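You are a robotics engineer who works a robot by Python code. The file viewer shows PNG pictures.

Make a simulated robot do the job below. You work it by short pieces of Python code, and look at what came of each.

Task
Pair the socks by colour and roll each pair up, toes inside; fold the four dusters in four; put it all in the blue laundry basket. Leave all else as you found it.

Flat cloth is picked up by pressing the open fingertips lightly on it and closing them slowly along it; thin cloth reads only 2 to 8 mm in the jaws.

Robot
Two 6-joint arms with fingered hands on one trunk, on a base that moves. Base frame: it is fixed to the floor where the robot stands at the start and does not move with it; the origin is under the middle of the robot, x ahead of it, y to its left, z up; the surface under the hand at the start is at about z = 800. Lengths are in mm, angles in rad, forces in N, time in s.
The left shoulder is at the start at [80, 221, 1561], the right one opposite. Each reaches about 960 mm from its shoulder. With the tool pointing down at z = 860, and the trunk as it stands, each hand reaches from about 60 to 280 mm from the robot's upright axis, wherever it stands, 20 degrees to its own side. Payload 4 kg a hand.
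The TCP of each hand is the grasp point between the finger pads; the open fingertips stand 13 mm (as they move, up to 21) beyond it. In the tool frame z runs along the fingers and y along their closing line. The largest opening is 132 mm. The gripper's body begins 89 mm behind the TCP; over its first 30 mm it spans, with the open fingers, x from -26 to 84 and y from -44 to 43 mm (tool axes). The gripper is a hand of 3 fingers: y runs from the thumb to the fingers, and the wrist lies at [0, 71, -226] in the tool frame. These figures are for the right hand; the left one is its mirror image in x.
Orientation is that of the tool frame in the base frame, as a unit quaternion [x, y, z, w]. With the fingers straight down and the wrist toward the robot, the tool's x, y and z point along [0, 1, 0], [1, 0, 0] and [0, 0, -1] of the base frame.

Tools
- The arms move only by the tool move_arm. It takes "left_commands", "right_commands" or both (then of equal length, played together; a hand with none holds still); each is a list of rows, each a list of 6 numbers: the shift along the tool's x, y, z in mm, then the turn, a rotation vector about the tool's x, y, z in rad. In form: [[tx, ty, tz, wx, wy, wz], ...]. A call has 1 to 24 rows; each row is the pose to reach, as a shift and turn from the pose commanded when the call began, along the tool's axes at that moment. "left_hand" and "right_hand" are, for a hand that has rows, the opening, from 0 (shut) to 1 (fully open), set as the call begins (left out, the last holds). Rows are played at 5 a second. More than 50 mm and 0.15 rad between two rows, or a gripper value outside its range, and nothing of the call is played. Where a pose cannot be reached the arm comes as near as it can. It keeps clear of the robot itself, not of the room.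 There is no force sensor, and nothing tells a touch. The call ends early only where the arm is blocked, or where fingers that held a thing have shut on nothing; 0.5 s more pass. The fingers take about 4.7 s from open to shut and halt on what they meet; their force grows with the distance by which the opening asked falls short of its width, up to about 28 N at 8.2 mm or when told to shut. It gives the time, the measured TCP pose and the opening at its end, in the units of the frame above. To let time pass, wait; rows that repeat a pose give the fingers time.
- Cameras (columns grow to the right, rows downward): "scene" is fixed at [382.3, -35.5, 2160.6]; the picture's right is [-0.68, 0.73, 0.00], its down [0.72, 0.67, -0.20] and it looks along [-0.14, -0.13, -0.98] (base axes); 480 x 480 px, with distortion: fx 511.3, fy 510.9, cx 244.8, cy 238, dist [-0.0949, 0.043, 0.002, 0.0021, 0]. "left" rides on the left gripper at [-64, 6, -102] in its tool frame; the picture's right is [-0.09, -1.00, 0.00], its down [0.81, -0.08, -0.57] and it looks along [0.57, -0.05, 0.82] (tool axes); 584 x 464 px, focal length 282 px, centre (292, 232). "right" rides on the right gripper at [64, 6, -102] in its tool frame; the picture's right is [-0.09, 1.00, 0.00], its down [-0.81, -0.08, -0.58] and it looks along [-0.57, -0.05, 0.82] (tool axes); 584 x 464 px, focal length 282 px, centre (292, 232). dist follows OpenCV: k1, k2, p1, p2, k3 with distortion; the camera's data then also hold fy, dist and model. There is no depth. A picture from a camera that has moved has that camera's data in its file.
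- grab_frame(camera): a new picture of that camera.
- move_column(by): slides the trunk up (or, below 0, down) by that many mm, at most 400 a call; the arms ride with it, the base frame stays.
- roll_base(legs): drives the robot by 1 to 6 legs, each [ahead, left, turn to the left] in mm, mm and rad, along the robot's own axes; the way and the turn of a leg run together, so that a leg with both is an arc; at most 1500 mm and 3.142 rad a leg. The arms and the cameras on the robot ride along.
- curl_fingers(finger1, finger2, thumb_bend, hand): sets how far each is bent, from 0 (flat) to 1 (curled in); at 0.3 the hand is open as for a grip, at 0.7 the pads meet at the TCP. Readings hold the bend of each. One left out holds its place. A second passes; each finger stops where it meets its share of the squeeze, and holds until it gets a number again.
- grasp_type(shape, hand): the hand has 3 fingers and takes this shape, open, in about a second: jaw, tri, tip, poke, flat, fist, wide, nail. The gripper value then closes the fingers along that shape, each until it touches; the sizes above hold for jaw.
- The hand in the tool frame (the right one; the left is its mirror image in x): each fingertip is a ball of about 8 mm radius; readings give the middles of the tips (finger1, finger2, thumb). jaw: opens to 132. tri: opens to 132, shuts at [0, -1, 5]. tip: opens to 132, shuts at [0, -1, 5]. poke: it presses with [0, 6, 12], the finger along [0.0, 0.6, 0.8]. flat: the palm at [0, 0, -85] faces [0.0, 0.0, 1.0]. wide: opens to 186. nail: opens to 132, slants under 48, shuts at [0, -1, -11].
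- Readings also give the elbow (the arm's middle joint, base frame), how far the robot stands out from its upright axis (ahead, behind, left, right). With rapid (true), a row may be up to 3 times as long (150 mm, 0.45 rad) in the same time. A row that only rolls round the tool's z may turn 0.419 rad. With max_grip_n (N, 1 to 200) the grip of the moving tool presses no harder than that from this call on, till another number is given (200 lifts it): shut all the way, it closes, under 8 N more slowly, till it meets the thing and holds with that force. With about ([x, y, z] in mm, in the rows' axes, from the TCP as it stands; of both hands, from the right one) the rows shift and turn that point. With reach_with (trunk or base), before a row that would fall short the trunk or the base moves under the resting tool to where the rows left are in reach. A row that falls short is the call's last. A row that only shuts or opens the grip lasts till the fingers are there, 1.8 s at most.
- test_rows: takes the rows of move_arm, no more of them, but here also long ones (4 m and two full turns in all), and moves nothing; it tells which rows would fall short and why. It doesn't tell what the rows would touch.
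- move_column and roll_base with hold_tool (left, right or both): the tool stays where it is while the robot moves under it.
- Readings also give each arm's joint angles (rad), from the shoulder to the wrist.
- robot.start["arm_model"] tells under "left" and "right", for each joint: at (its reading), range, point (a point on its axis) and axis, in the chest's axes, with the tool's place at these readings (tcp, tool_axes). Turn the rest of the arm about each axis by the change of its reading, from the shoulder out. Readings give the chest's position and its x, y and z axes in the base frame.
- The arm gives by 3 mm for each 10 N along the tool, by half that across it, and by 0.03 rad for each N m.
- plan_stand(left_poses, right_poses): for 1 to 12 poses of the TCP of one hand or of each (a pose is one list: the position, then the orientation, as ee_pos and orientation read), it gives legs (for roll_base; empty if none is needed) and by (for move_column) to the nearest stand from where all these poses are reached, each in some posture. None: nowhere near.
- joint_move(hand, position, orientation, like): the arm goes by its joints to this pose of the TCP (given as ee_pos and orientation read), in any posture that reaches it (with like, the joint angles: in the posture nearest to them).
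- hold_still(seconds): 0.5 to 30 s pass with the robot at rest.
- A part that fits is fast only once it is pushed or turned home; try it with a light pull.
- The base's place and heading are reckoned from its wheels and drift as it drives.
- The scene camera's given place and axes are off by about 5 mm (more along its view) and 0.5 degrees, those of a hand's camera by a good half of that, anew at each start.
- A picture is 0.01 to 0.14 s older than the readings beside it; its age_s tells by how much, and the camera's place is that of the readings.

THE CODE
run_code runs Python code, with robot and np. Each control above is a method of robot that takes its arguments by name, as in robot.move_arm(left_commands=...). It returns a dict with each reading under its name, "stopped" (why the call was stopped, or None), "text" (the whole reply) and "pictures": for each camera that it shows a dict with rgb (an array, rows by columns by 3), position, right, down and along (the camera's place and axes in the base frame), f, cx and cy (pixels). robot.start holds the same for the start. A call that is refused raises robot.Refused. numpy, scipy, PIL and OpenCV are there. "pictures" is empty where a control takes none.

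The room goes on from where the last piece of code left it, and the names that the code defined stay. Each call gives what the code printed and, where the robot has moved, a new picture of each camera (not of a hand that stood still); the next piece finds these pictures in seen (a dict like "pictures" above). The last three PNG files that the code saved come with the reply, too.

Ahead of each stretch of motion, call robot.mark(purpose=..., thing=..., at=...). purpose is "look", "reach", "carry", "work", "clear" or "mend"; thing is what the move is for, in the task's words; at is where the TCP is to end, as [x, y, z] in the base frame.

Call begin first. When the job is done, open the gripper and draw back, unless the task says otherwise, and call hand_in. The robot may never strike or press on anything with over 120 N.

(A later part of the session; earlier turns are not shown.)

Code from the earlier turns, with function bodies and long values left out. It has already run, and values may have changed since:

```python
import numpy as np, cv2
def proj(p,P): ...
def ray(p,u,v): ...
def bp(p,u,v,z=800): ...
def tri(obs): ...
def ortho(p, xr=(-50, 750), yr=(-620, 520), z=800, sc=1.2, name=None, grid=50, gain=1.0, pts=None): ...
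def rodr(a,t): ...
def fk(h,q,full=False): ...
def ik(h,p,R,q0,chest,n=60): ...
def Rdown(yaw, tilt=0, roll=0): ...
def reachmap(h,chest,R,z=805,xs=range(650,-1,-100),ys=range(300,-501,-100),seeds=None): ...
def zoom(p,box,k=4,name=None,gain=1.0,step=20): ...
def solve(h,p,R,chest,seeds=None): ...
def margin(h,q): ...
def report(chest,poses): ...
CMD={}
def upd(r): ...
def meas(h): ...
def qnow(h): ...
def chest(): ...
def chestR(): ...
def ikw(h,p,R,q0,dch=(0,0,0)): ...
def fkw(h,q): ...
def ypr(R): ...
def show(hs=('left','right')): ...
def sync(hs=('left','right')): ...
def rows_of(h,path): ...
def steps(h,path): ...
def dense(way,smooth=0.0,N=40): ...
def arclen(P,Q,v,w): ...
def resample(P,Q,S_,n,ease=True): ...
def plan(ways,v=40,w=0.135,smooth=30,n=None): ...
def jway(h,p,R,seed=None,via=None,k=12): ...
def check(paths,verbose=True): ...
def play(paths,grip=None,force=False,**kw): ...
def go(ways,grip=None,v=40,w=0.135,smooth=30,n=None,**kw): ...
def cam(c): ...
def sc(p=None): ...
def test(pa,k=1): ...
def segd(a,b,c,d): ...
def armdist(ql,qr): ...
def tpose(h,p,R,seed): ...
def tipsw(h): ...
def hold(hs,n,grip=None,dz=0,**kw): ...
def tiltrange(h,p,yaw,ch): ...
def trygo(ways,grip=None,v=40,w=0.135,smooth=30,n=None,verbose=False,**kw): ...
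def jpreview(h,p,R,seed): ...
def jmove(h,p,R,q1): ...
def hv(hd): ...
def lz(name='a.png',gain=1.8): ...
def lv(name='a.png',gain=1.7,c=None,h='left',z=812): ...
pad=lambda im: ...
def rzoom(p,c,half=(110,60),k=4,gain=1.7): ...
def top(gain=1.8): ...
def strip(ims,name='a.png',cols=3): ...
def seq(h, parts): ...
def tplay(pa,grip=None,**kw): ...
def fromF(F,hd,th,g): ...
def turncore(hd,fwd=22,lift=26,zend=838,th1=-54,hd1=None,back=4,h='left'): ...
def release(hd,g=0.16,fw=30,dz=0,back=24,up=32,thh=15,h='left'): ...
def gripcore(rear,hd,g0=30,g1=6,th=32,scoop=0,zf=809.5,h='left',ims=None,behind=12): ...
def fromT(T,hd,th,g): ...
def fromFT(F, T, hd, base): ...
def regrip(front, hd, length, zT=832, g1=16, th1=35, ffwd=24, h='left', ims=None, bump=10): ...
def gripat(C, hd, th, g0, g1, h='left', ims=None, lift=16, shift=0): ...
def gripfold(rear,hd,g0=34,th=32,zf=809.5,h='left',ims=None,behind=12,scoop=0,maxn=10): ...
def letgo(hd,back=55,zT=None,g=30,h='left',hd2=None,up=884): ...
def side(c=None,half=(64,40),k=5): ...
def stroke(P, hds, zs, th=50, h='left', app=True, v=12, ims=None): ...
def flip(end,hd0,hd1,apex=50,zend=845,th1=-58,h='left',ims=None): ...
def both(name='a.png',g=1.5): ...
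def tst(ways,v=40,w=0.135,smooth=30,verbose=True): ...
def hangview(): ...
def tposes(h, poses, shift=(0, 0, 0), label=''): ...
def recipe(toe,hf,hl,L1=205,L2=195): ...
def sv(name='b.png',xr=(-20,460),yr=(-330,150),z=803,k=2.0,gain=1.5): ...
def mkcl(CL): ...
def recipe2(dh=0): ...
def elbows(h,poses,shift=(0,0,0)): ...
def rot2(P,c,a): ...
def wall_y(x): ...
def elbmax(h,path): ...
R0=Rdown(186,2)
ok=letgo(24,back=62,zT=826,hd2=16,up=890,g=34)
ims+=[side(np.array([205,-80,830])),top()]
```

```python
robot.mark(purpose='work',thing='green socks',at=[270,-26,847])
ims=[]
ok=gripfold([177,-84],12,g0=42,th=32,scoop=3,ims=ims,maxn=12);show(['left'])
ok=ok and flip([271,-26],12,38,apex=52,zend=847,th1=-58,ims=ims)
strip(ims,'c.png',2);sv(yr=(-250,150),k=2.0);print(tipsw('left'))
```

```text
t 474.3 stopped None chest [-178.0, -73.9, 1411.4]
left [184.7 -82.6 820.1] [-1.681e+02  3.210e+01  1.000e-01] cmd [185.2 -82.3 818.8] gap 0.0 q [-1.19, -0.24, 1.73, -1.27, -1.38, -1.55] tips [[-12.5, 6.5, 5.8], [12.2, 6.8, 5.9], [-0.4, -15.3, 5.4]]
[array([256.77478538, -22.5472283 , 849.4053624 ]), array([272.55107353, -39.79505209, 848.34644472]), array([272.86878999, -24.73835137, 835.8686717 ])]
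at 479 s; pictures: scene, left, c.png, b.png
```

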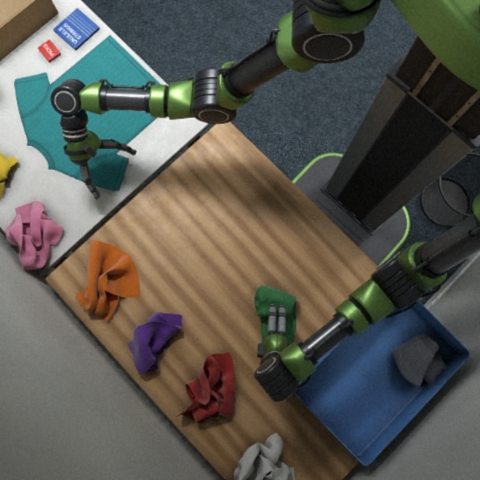

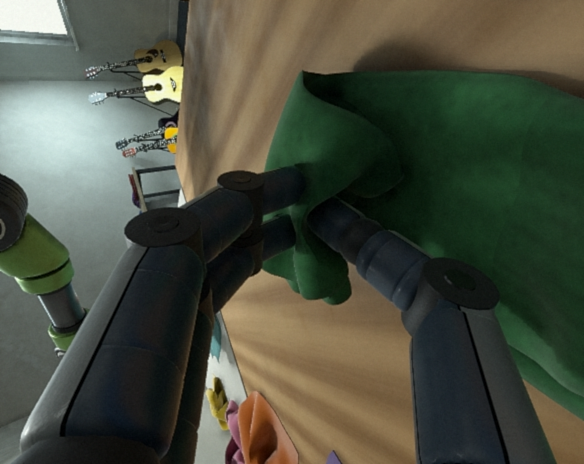

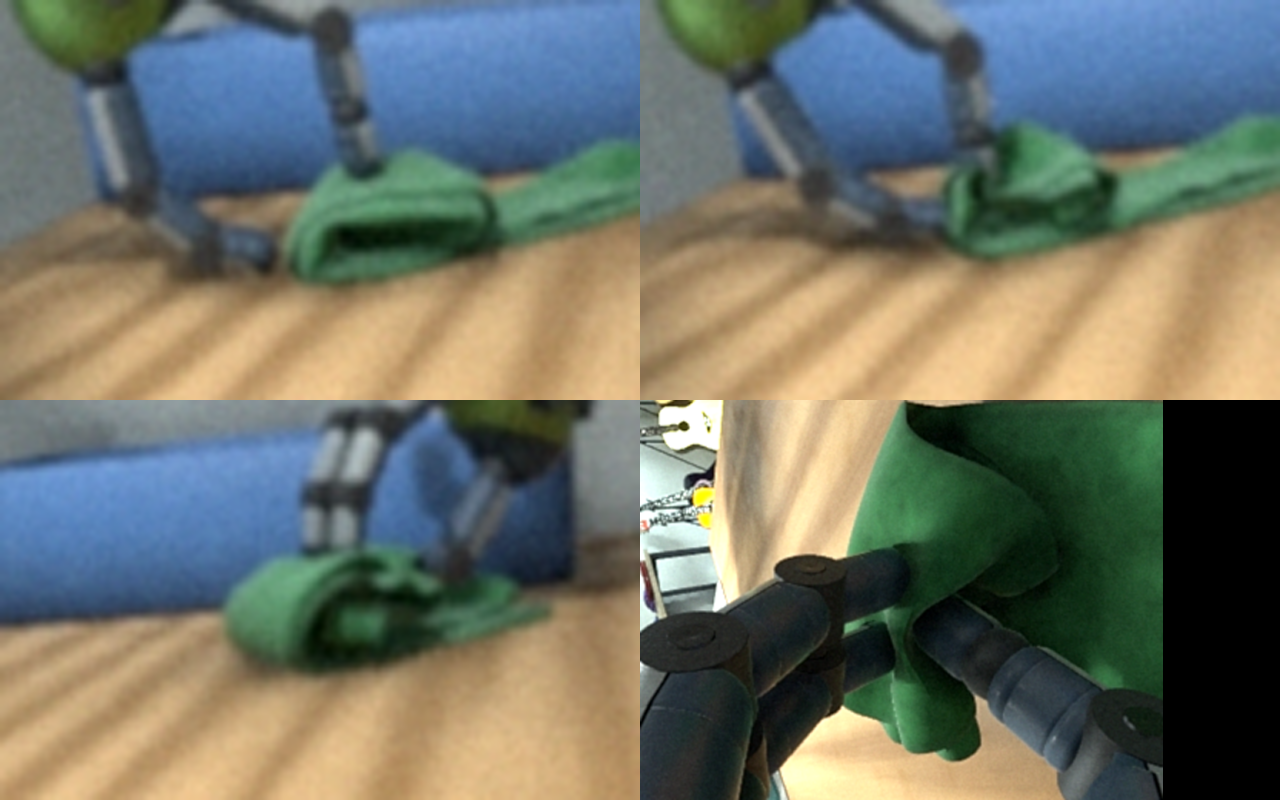

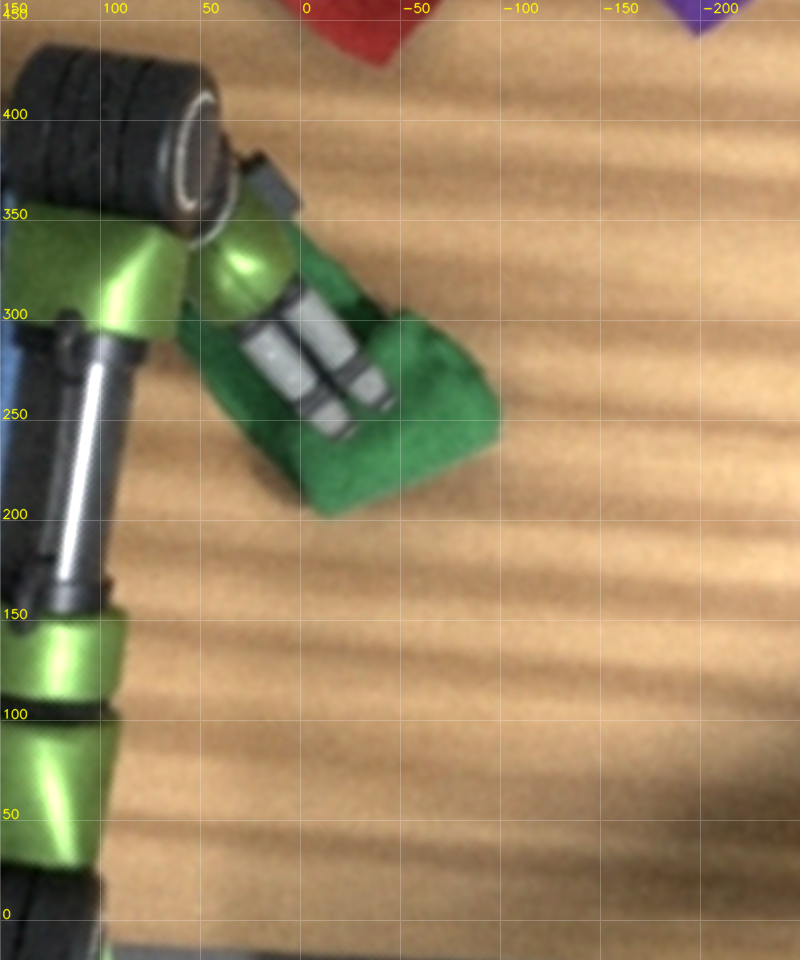

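```python
robot.mark(purpose='clear',thing='green socks',at=[230,-55,892])
ims=[]
ok=letgo(38,back=60,zT=829,hd2=30,up=892,g=36)
ims+=[side(np.array([250,-40,830])),top()]
strip(ims,'c.png',2);lv('a.png',z=820);sv(yr=(-250,150),k=2.0)
```

```text
at 482 s; pictures: scene, left, c.png, a.png, b.png
```

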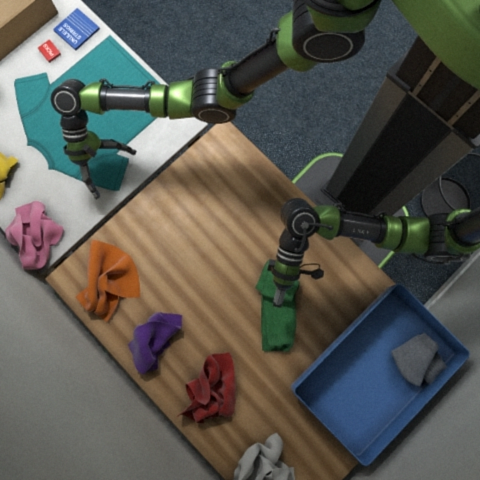

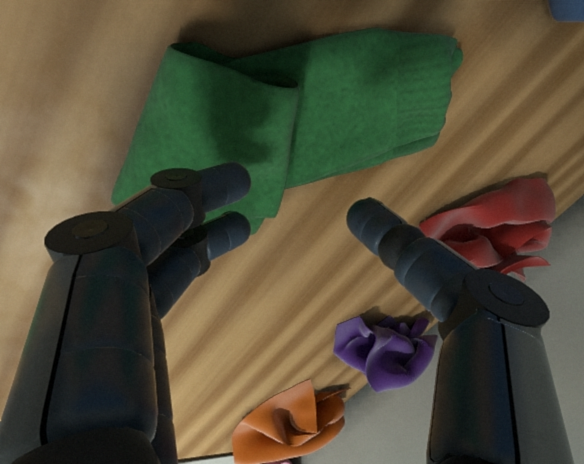

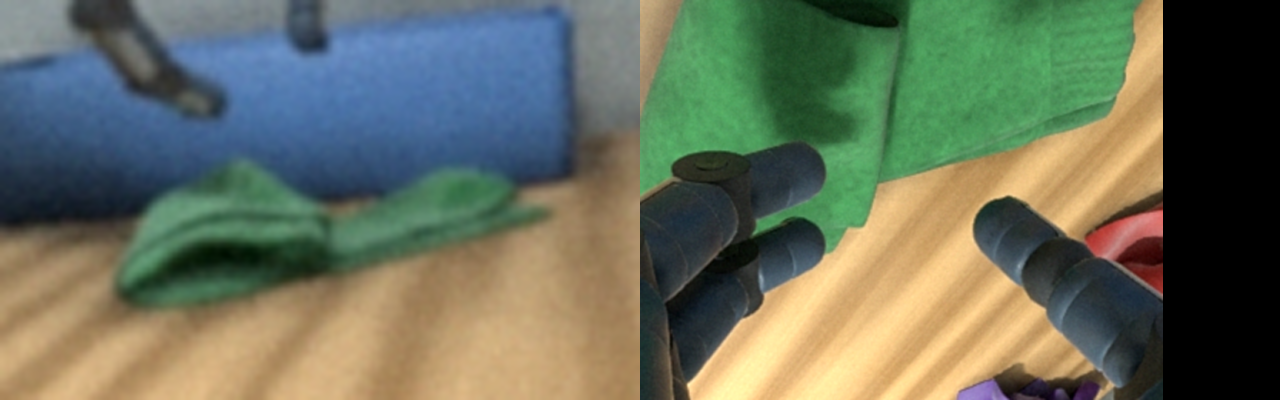

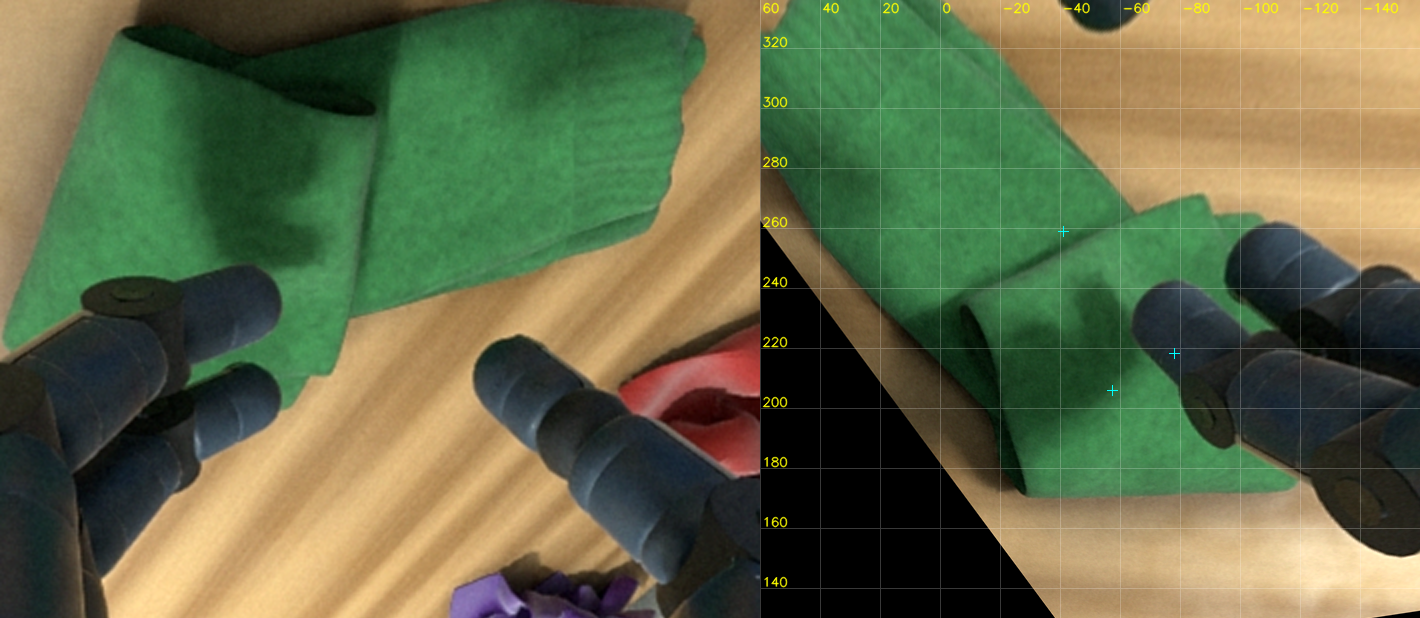

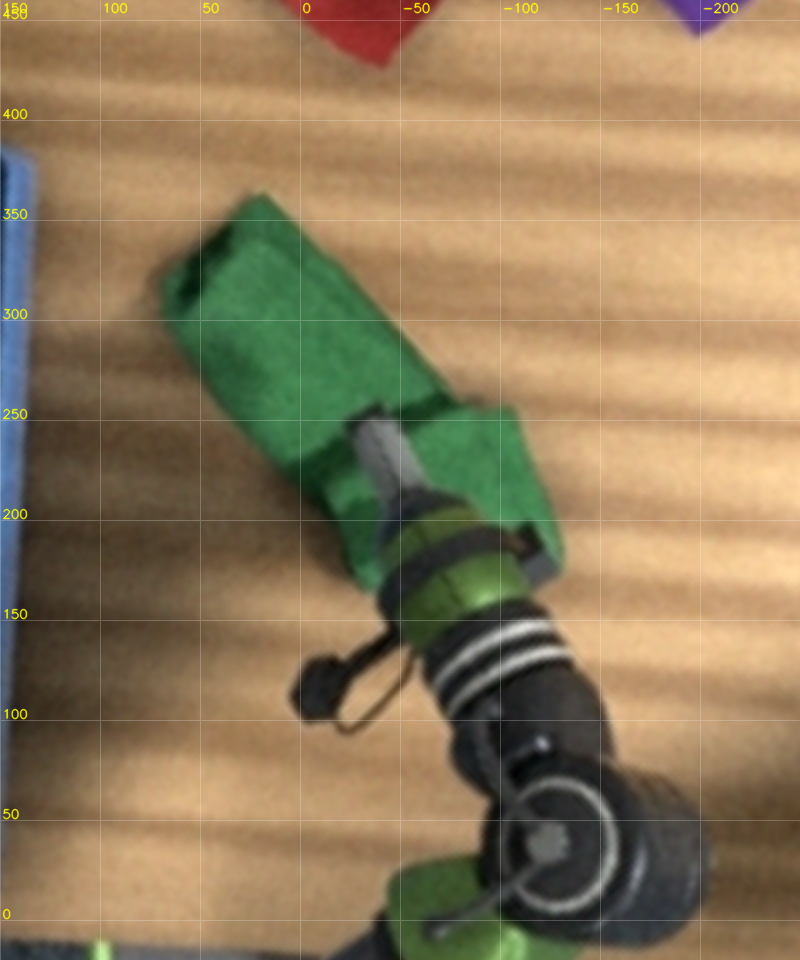

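```python
robot.mark(purpose='mend',thing='green socks',at=[178,-76,820])
ims=[]
def gripfold2(rear,hd,g0=42,th=32,zf=809.5,h='left',ims=None,behind=12,scoop=3,maxn=12,over=884):
    H=hv(hd);F0=np.r_[rear,zf]-behind*H
    p0,R0=fromF(F0,hd,th,g0)
    mid=p0-10*H;mid[2]=over-8
    if not trygo({h:[(mid,Rdown(hd+180,th-4)),(p0,R0)]},grip={h:g0/132},v=20,w=0.14,smooth=16): return False
    if ims is not None: ims.append(side())
    n=int(np.ceil((g0-3)/5.6))
    rows=[fromF(F0+(behind+scoop)*H*(i+1)/n,hd,th,g0+(3-g0)*(i+1)/n) for i in range(n)]
    ok=tplay({h:rows},{h:0},max_grip_n=maxn)
    if ims is not None: ims.append(side())
    return ok
ok=gripfold2([170,-76],10,g0=44,th=32,scoop=4,ims=ims);show(['left'])
robot.mark(purpose='work',thing='green socks',at=[120,-146,826])
p1=CMD['left'][0].copy()
ok=ok and trygo({'left':[(p1+[-12,-12,5],Rdown(190,31)),(p1+[-58,-72,7],Rdown(192,30))]},v=22,smooth=10)
ims+=[side(),top()]
strip(ims,'c.png',2);sv(yr=(-300,100),k=2.0);print(CMD['left'][0])
```

```text
t 486.5 stopped None chest [-178.1, -73.8, 1411.4]
left [179.1 -74.6 819.8] [-170.3   32.1   -0.2] cmd [179.3 -74.4 818.8] gap 0.0 q [-1.19, -0.28, 1.76, -1.27, -1.35, -1.55] tips [[-11.4, 5.5, 7.5], [11.5, 6.5, 6.4], [0.1, -17.6, 6.1]]
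[ 121.26394924 -146.3665158   825.77447349]
at 488 s; pictures: scene, left, c.png, b.png
```

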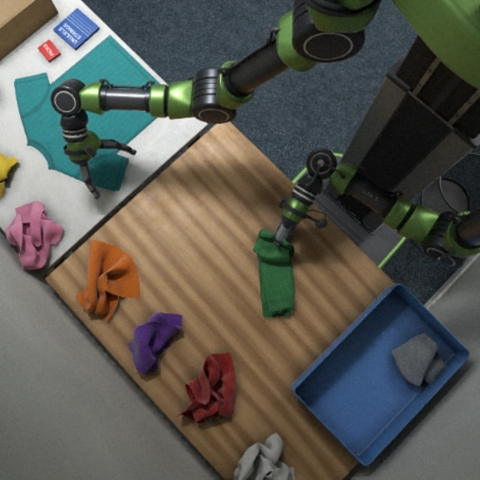

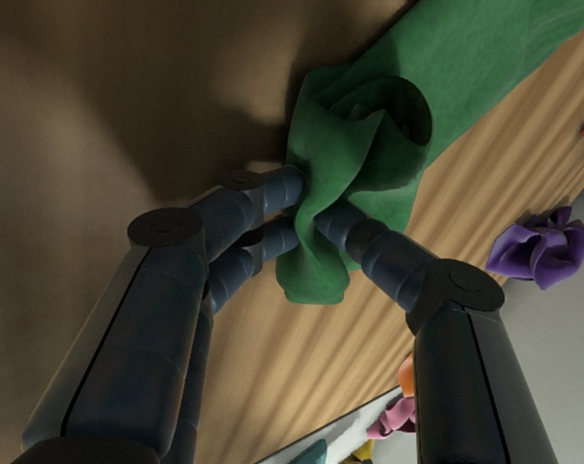

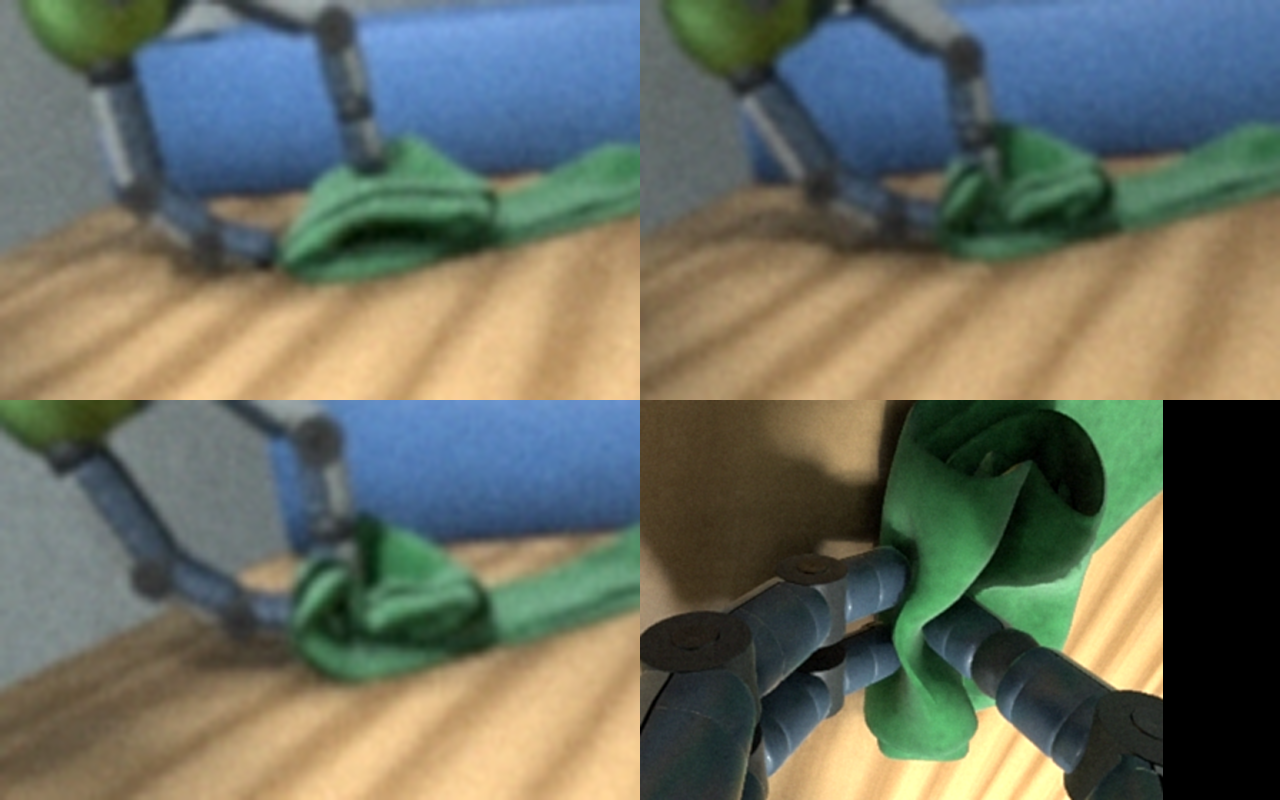

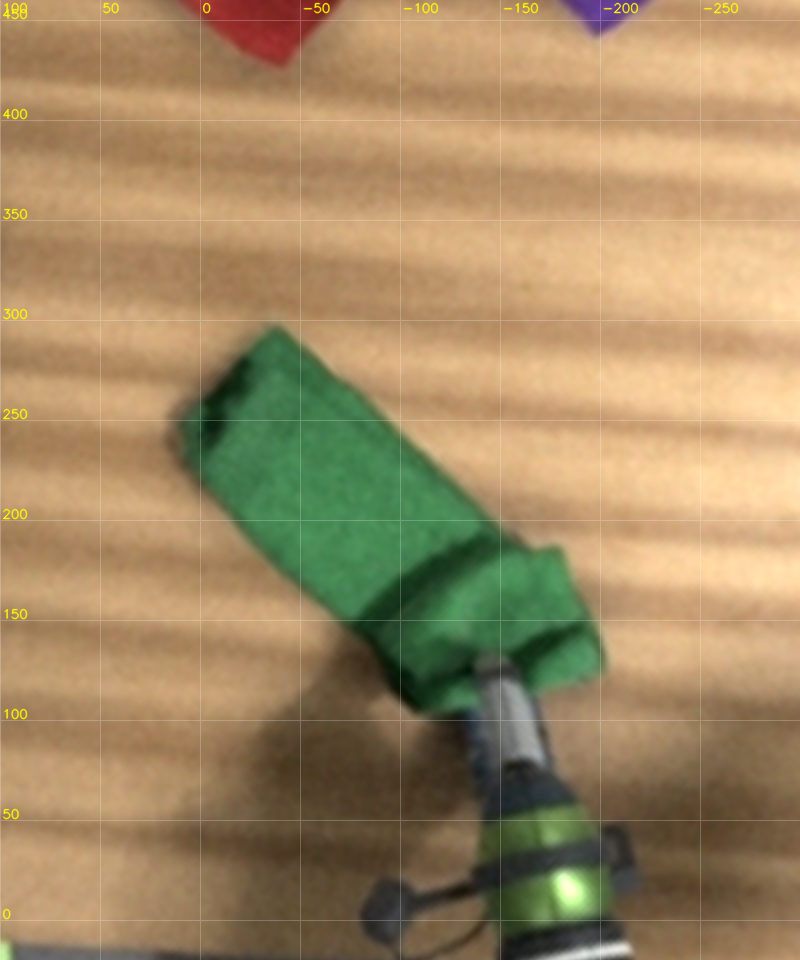

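```python
robot.mark(purpose='work',thing='green socks',at=[229,-57,843])
ims=[]
ok=flip([229,-57],14,44,apex=56,zend=844,th1=-58,ims=ims)
strip(ims,'c.png',2);sv(yr=(-300,100),k=2.0);print(tipsw('left'))
```

```text
[array([214.41144144, -55.8574725 , 845.74142399]), array([230.48973264, -71.19757896, 845.64300853]), array([231.06621599, -55.40126945, 831.74069675])]
at 492 s; pictures: scene, left, c.png, b.png
```

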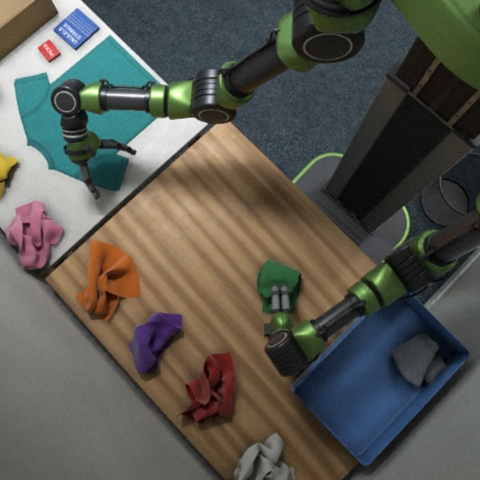

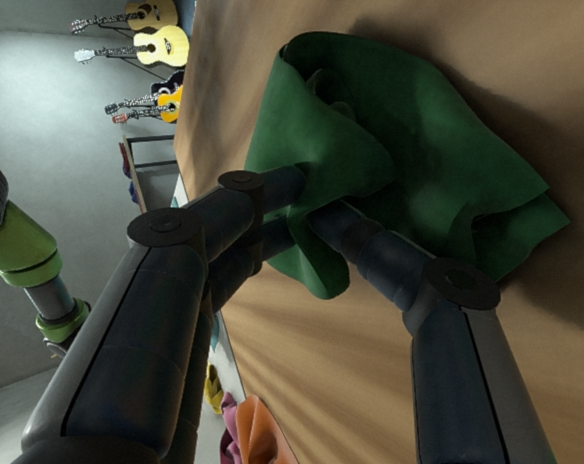

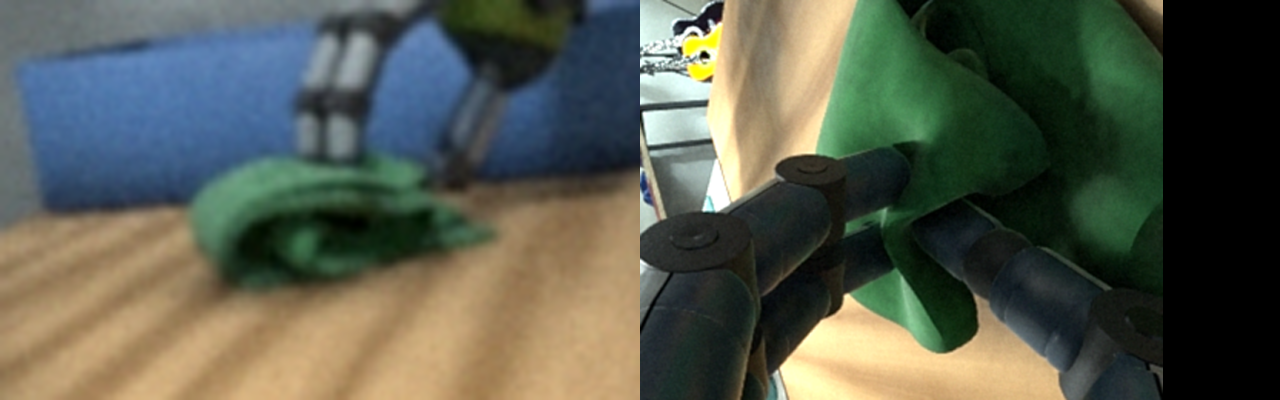

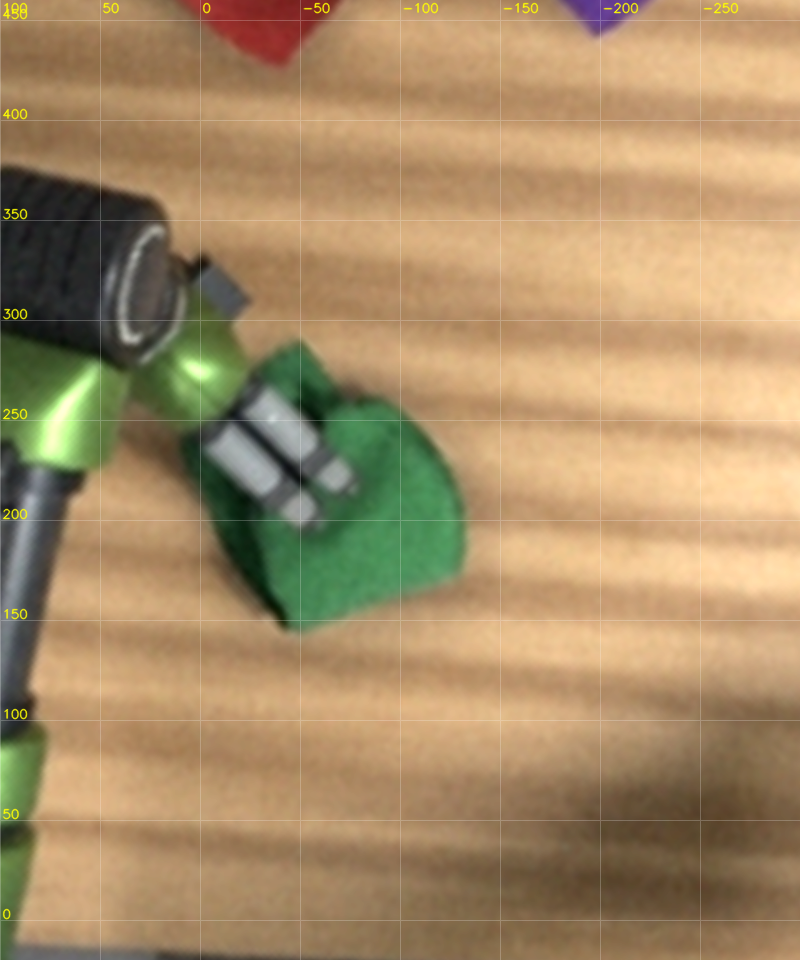

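```python
robot.mark(purpose='clear',thing='green socks',at=[180,-85,896])
ims=[]
ok=letgo(40,back=66,zT=827,hd2=28,up=897,g=38)
ims+=[side(np.array([205,-70,830])),top()]
strip(ims,'c.png',2);lv('a.png',z=820);sv(yr=(-300,100),k=2.0)
```

```text
at 496 s; pictures: scene, left, c.png, a.png, b.png
```

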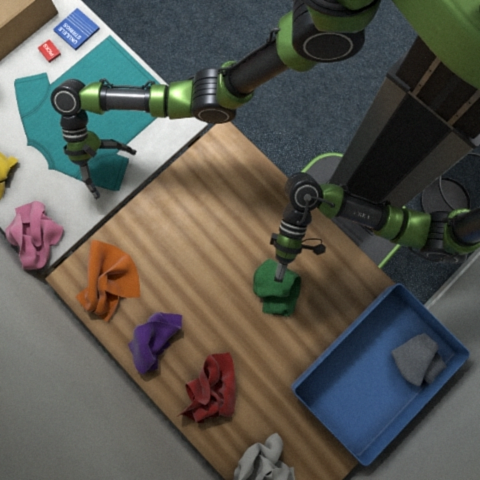

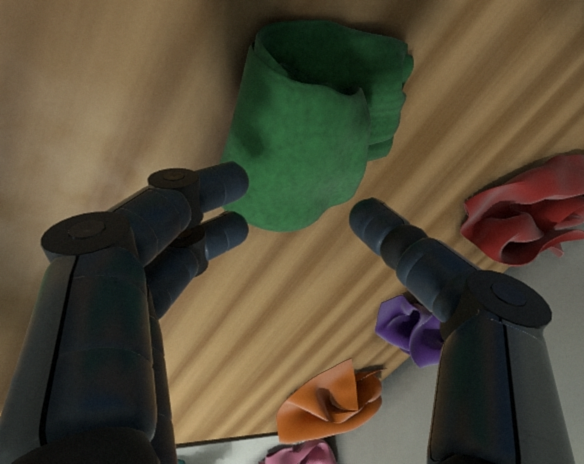

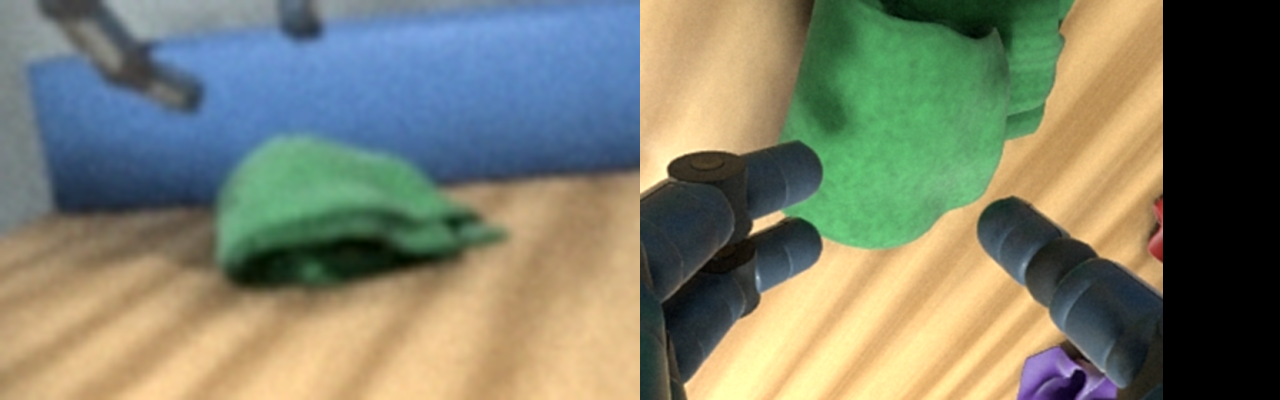

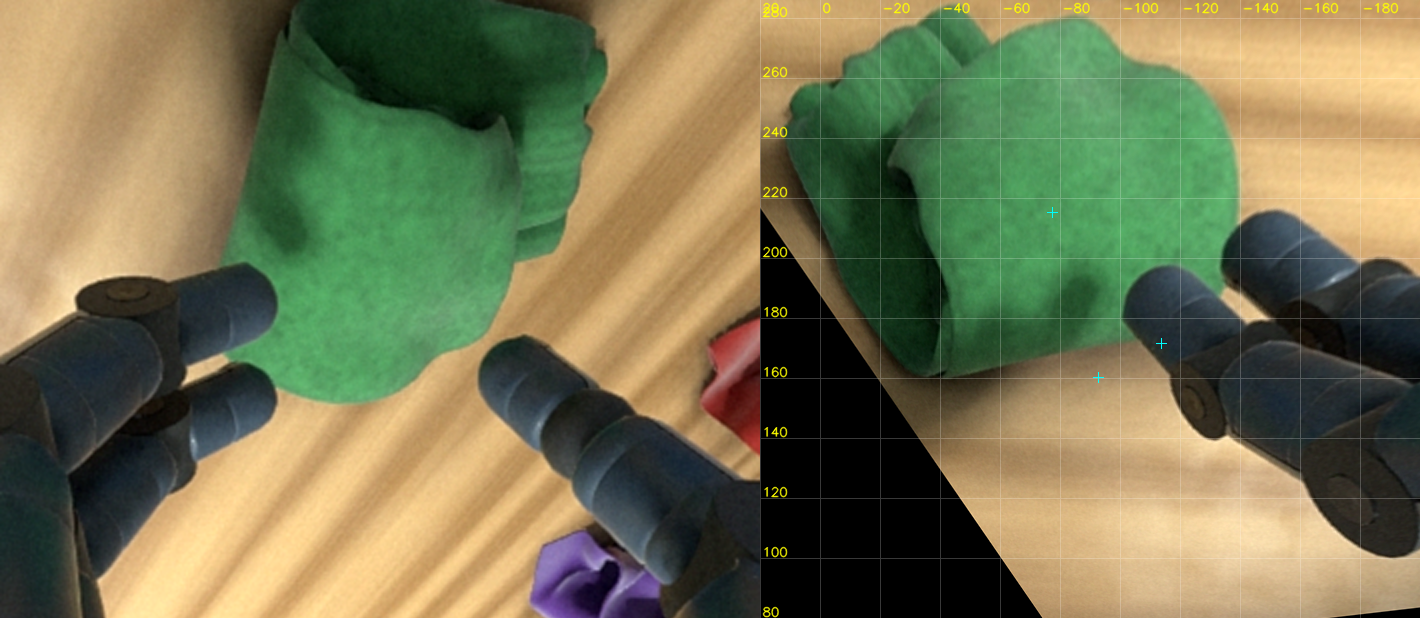

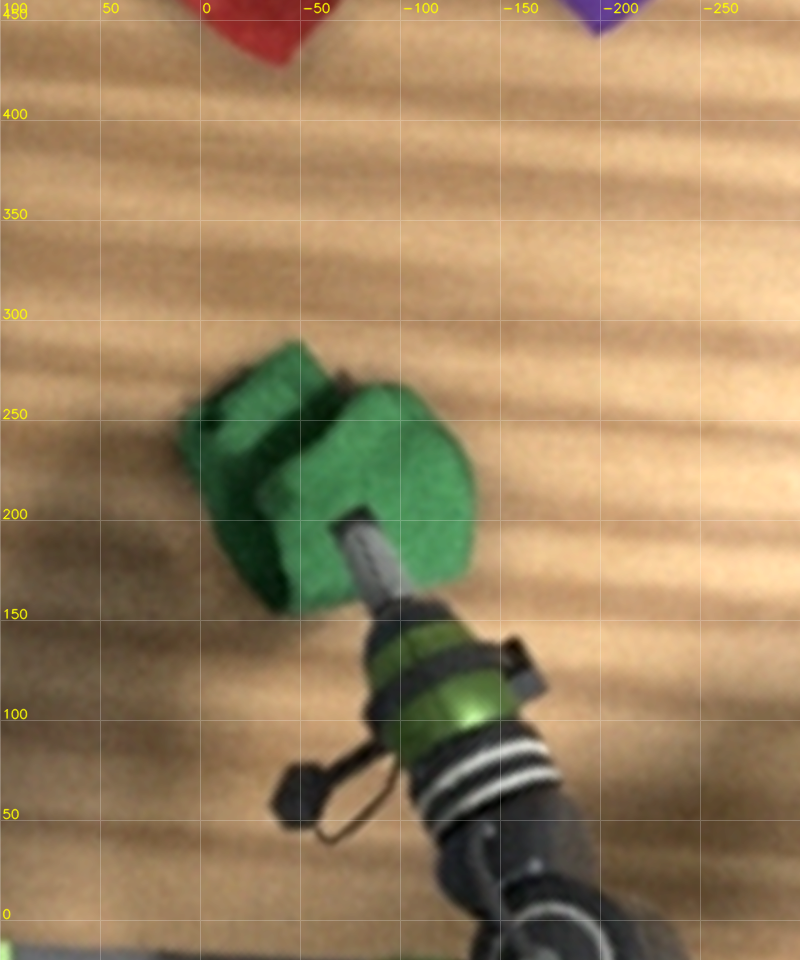

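```python
robot.mark(purpose='work',thing='green socks',at=[250,-55,848])
ims=[]
ok=gripfold2([163,-87],16,g0=50,th=33,scoop=5,ims=ims,over=890);show(['left'])
p1=CMD['left'][0].copy()
ok=ok and trygo({'left':[(p1+[-8,-11,4],Rdown(196,32)),(p1+[-34,-52,8],Rdown(197,30))]},v=22,smooth=10)
ims+=[side(),top()]
strip(ims,'c.png',2);sv(yr=(-300,100),k=2.0);print(CMD['left'][0])
```

```text
t 500.1 stopped None chest [-178.2, -74.0, 1411.4]
left [172.5 -84.6 820.3] [-1.641e+02  3.300e+01  1.000e-01] cmd [172.8 -84.2 818.9] gap 1.0 q [-1.24, -0.21, 1.7, -1.28, -1.5, -1.5] tips [[-11.7, 7.9, 6.5], [12.6, 6.8, 7.2], [0.3, -16.2, 5.2]]
[ 138.84733325 -136.17632263  826.86742367]
at 502 s; pictures: scene, left, c.png, b.png
```

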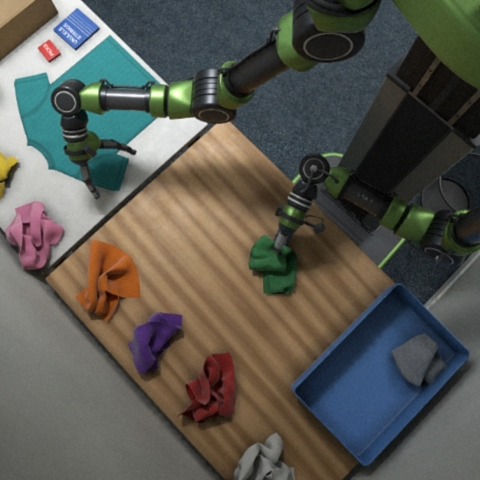

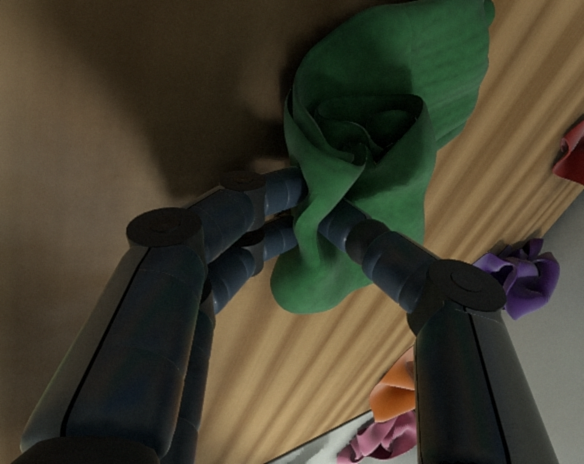

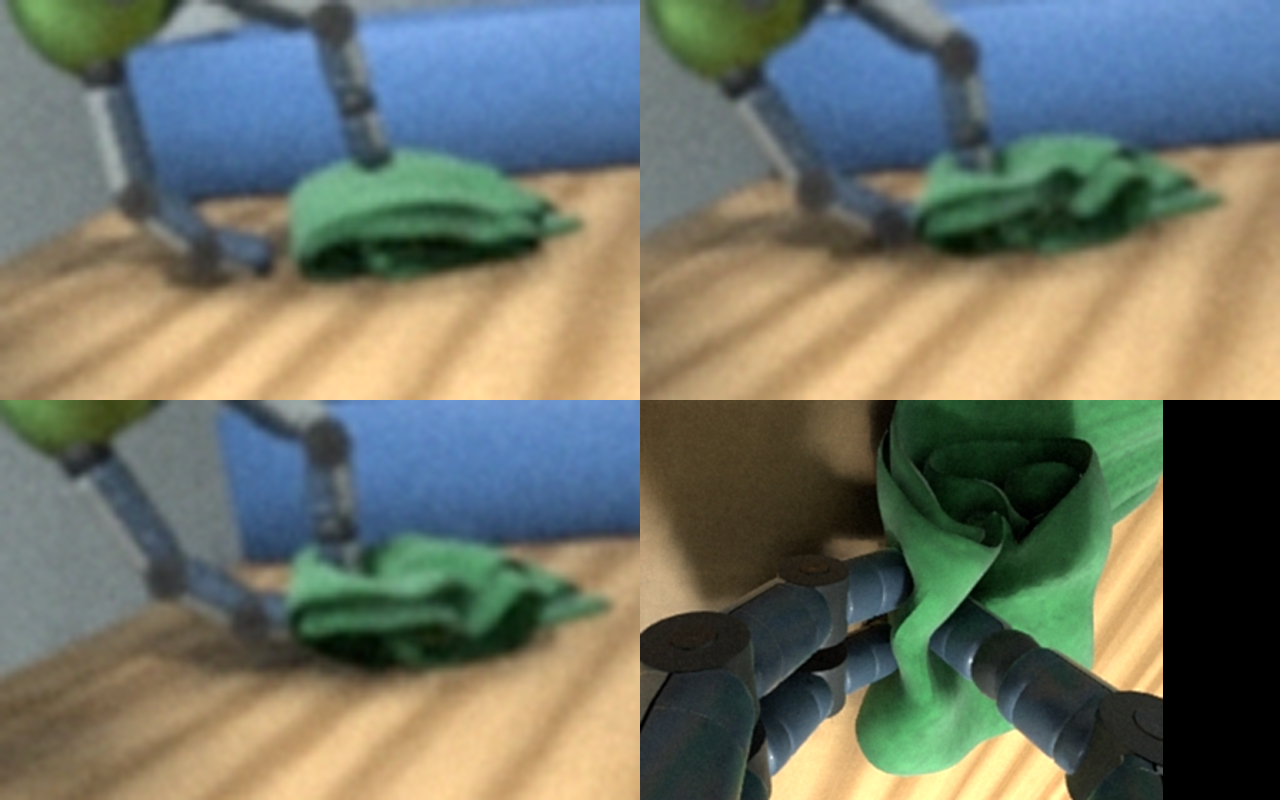

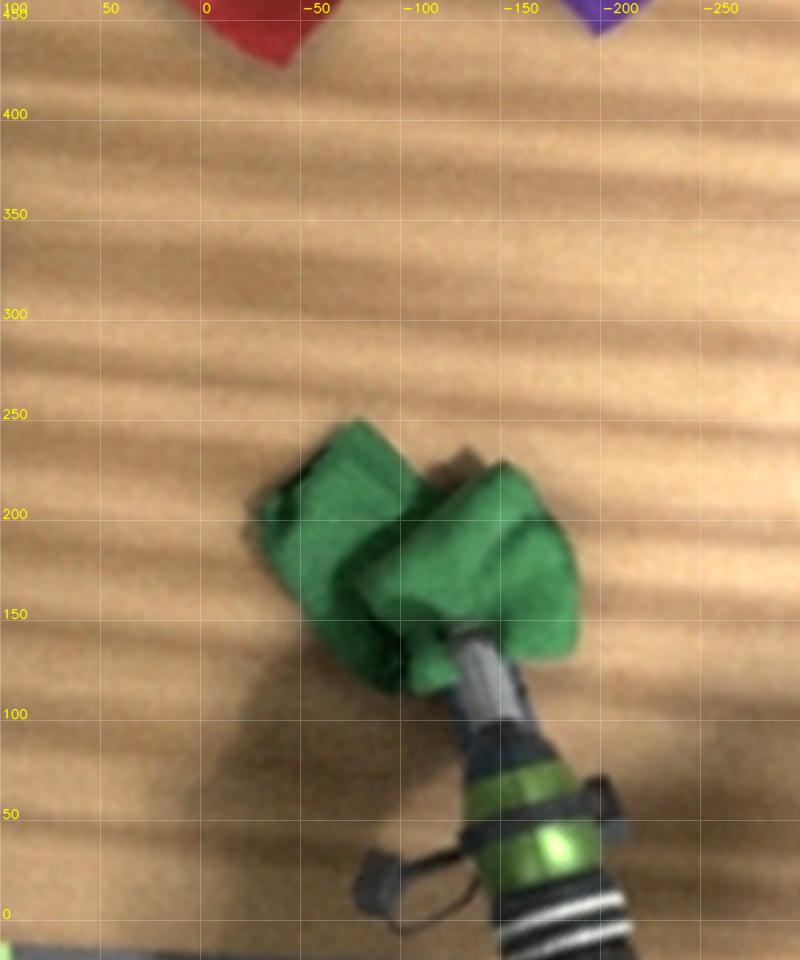

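```python
robot.mark(purpose='work',thing='green socks',at=[238,-50,846])
ims=[]
ok=flip([238,-50],20,50,apex=60,zend=846,th1=-58,ims=ims)
strip(ims,'c.png',2);sv(yr=(-300,100),k=2.0);print(tipsw('left'))
```

```text
[array([223.7365731 , -48.45119922, 847.20968811]), array([241.22237461, -64.63892015, 847.14308088]), array([240.43987437, -47.01794798, 833.84086177])]
at 506 s; pictures: scene, left, c.png, b.png
```

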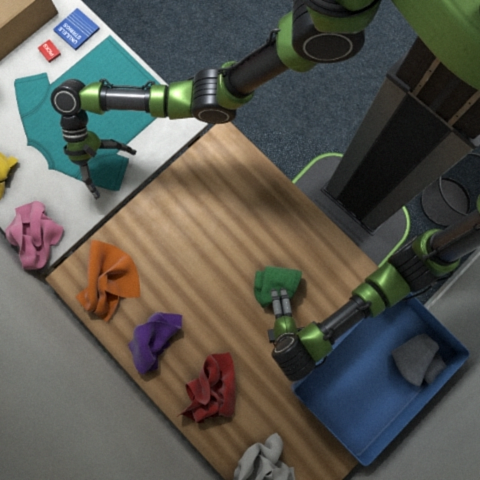

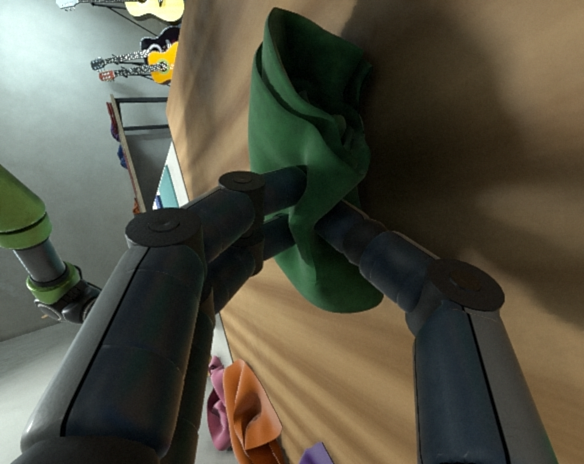

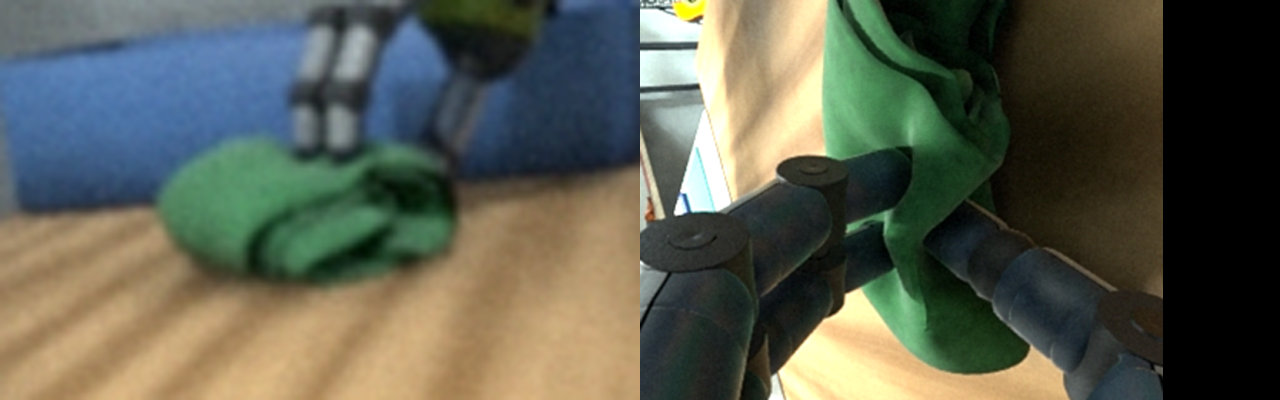

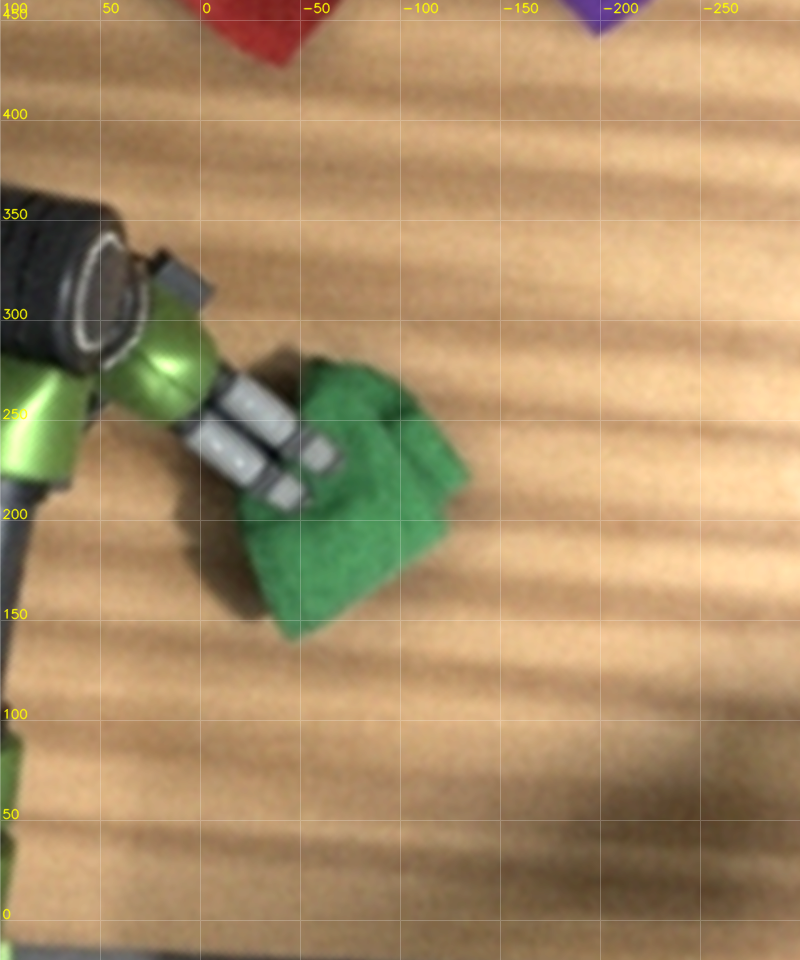

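```python
robot.mark(purpose='clear',thing='green socks',at=[215,-70,905])
hd=50;H=hv(hd);T0=tipsw('left')[2];t0=ypr(CMD['left'][1])[1];z0=826
rows=[fromT(np.r_[(T0+dx*H)[:2],z],hd,t0+dt,gg) for dx,z,dt,gg in [(2,T0[2],1,6),(6,(T0[2]+z0)/2,4,11),(12,z0,8,17),(19,z0,13,22),(26,z0+2,19,27),(31,z0+9,26,33)]]
pe=rows[-1][0]
pa=seq('left',[('rows',rows),('way',[(np.r_[(pe-4*H)[:2],885],Rdown(226,-12)),([214,-70,905],Rdown(222,0))],dict(v=12,w=0.148,smooth=12))])
print(len(pa))
ok=tplay({'left':pa},{'left':104/132})
strip([side(np.array([212,-70,830])),top()],'c.png',2);lv('a.png',z=825);sv(yr=(-300,100),k=2.0);show(['left'])
```

```text
14
t 509.2 stopped None chest [-177.4, -74.1, 1411.4]
left [214.3 -70.4 905.2] [-137.9   -0.2    0.2] cmd [214. -70. 905.] gap 102.8 q [-0.79, 0.0, 1.96, -0.73, -1.84, -1.85] tips [[-11.6, 59.3, 5.4], [12.4, 58.9, 4.9], [0.9, -61.2, 3.3]]
at 509 s; pictures: scene, left, c.png, a.png, b.png
```

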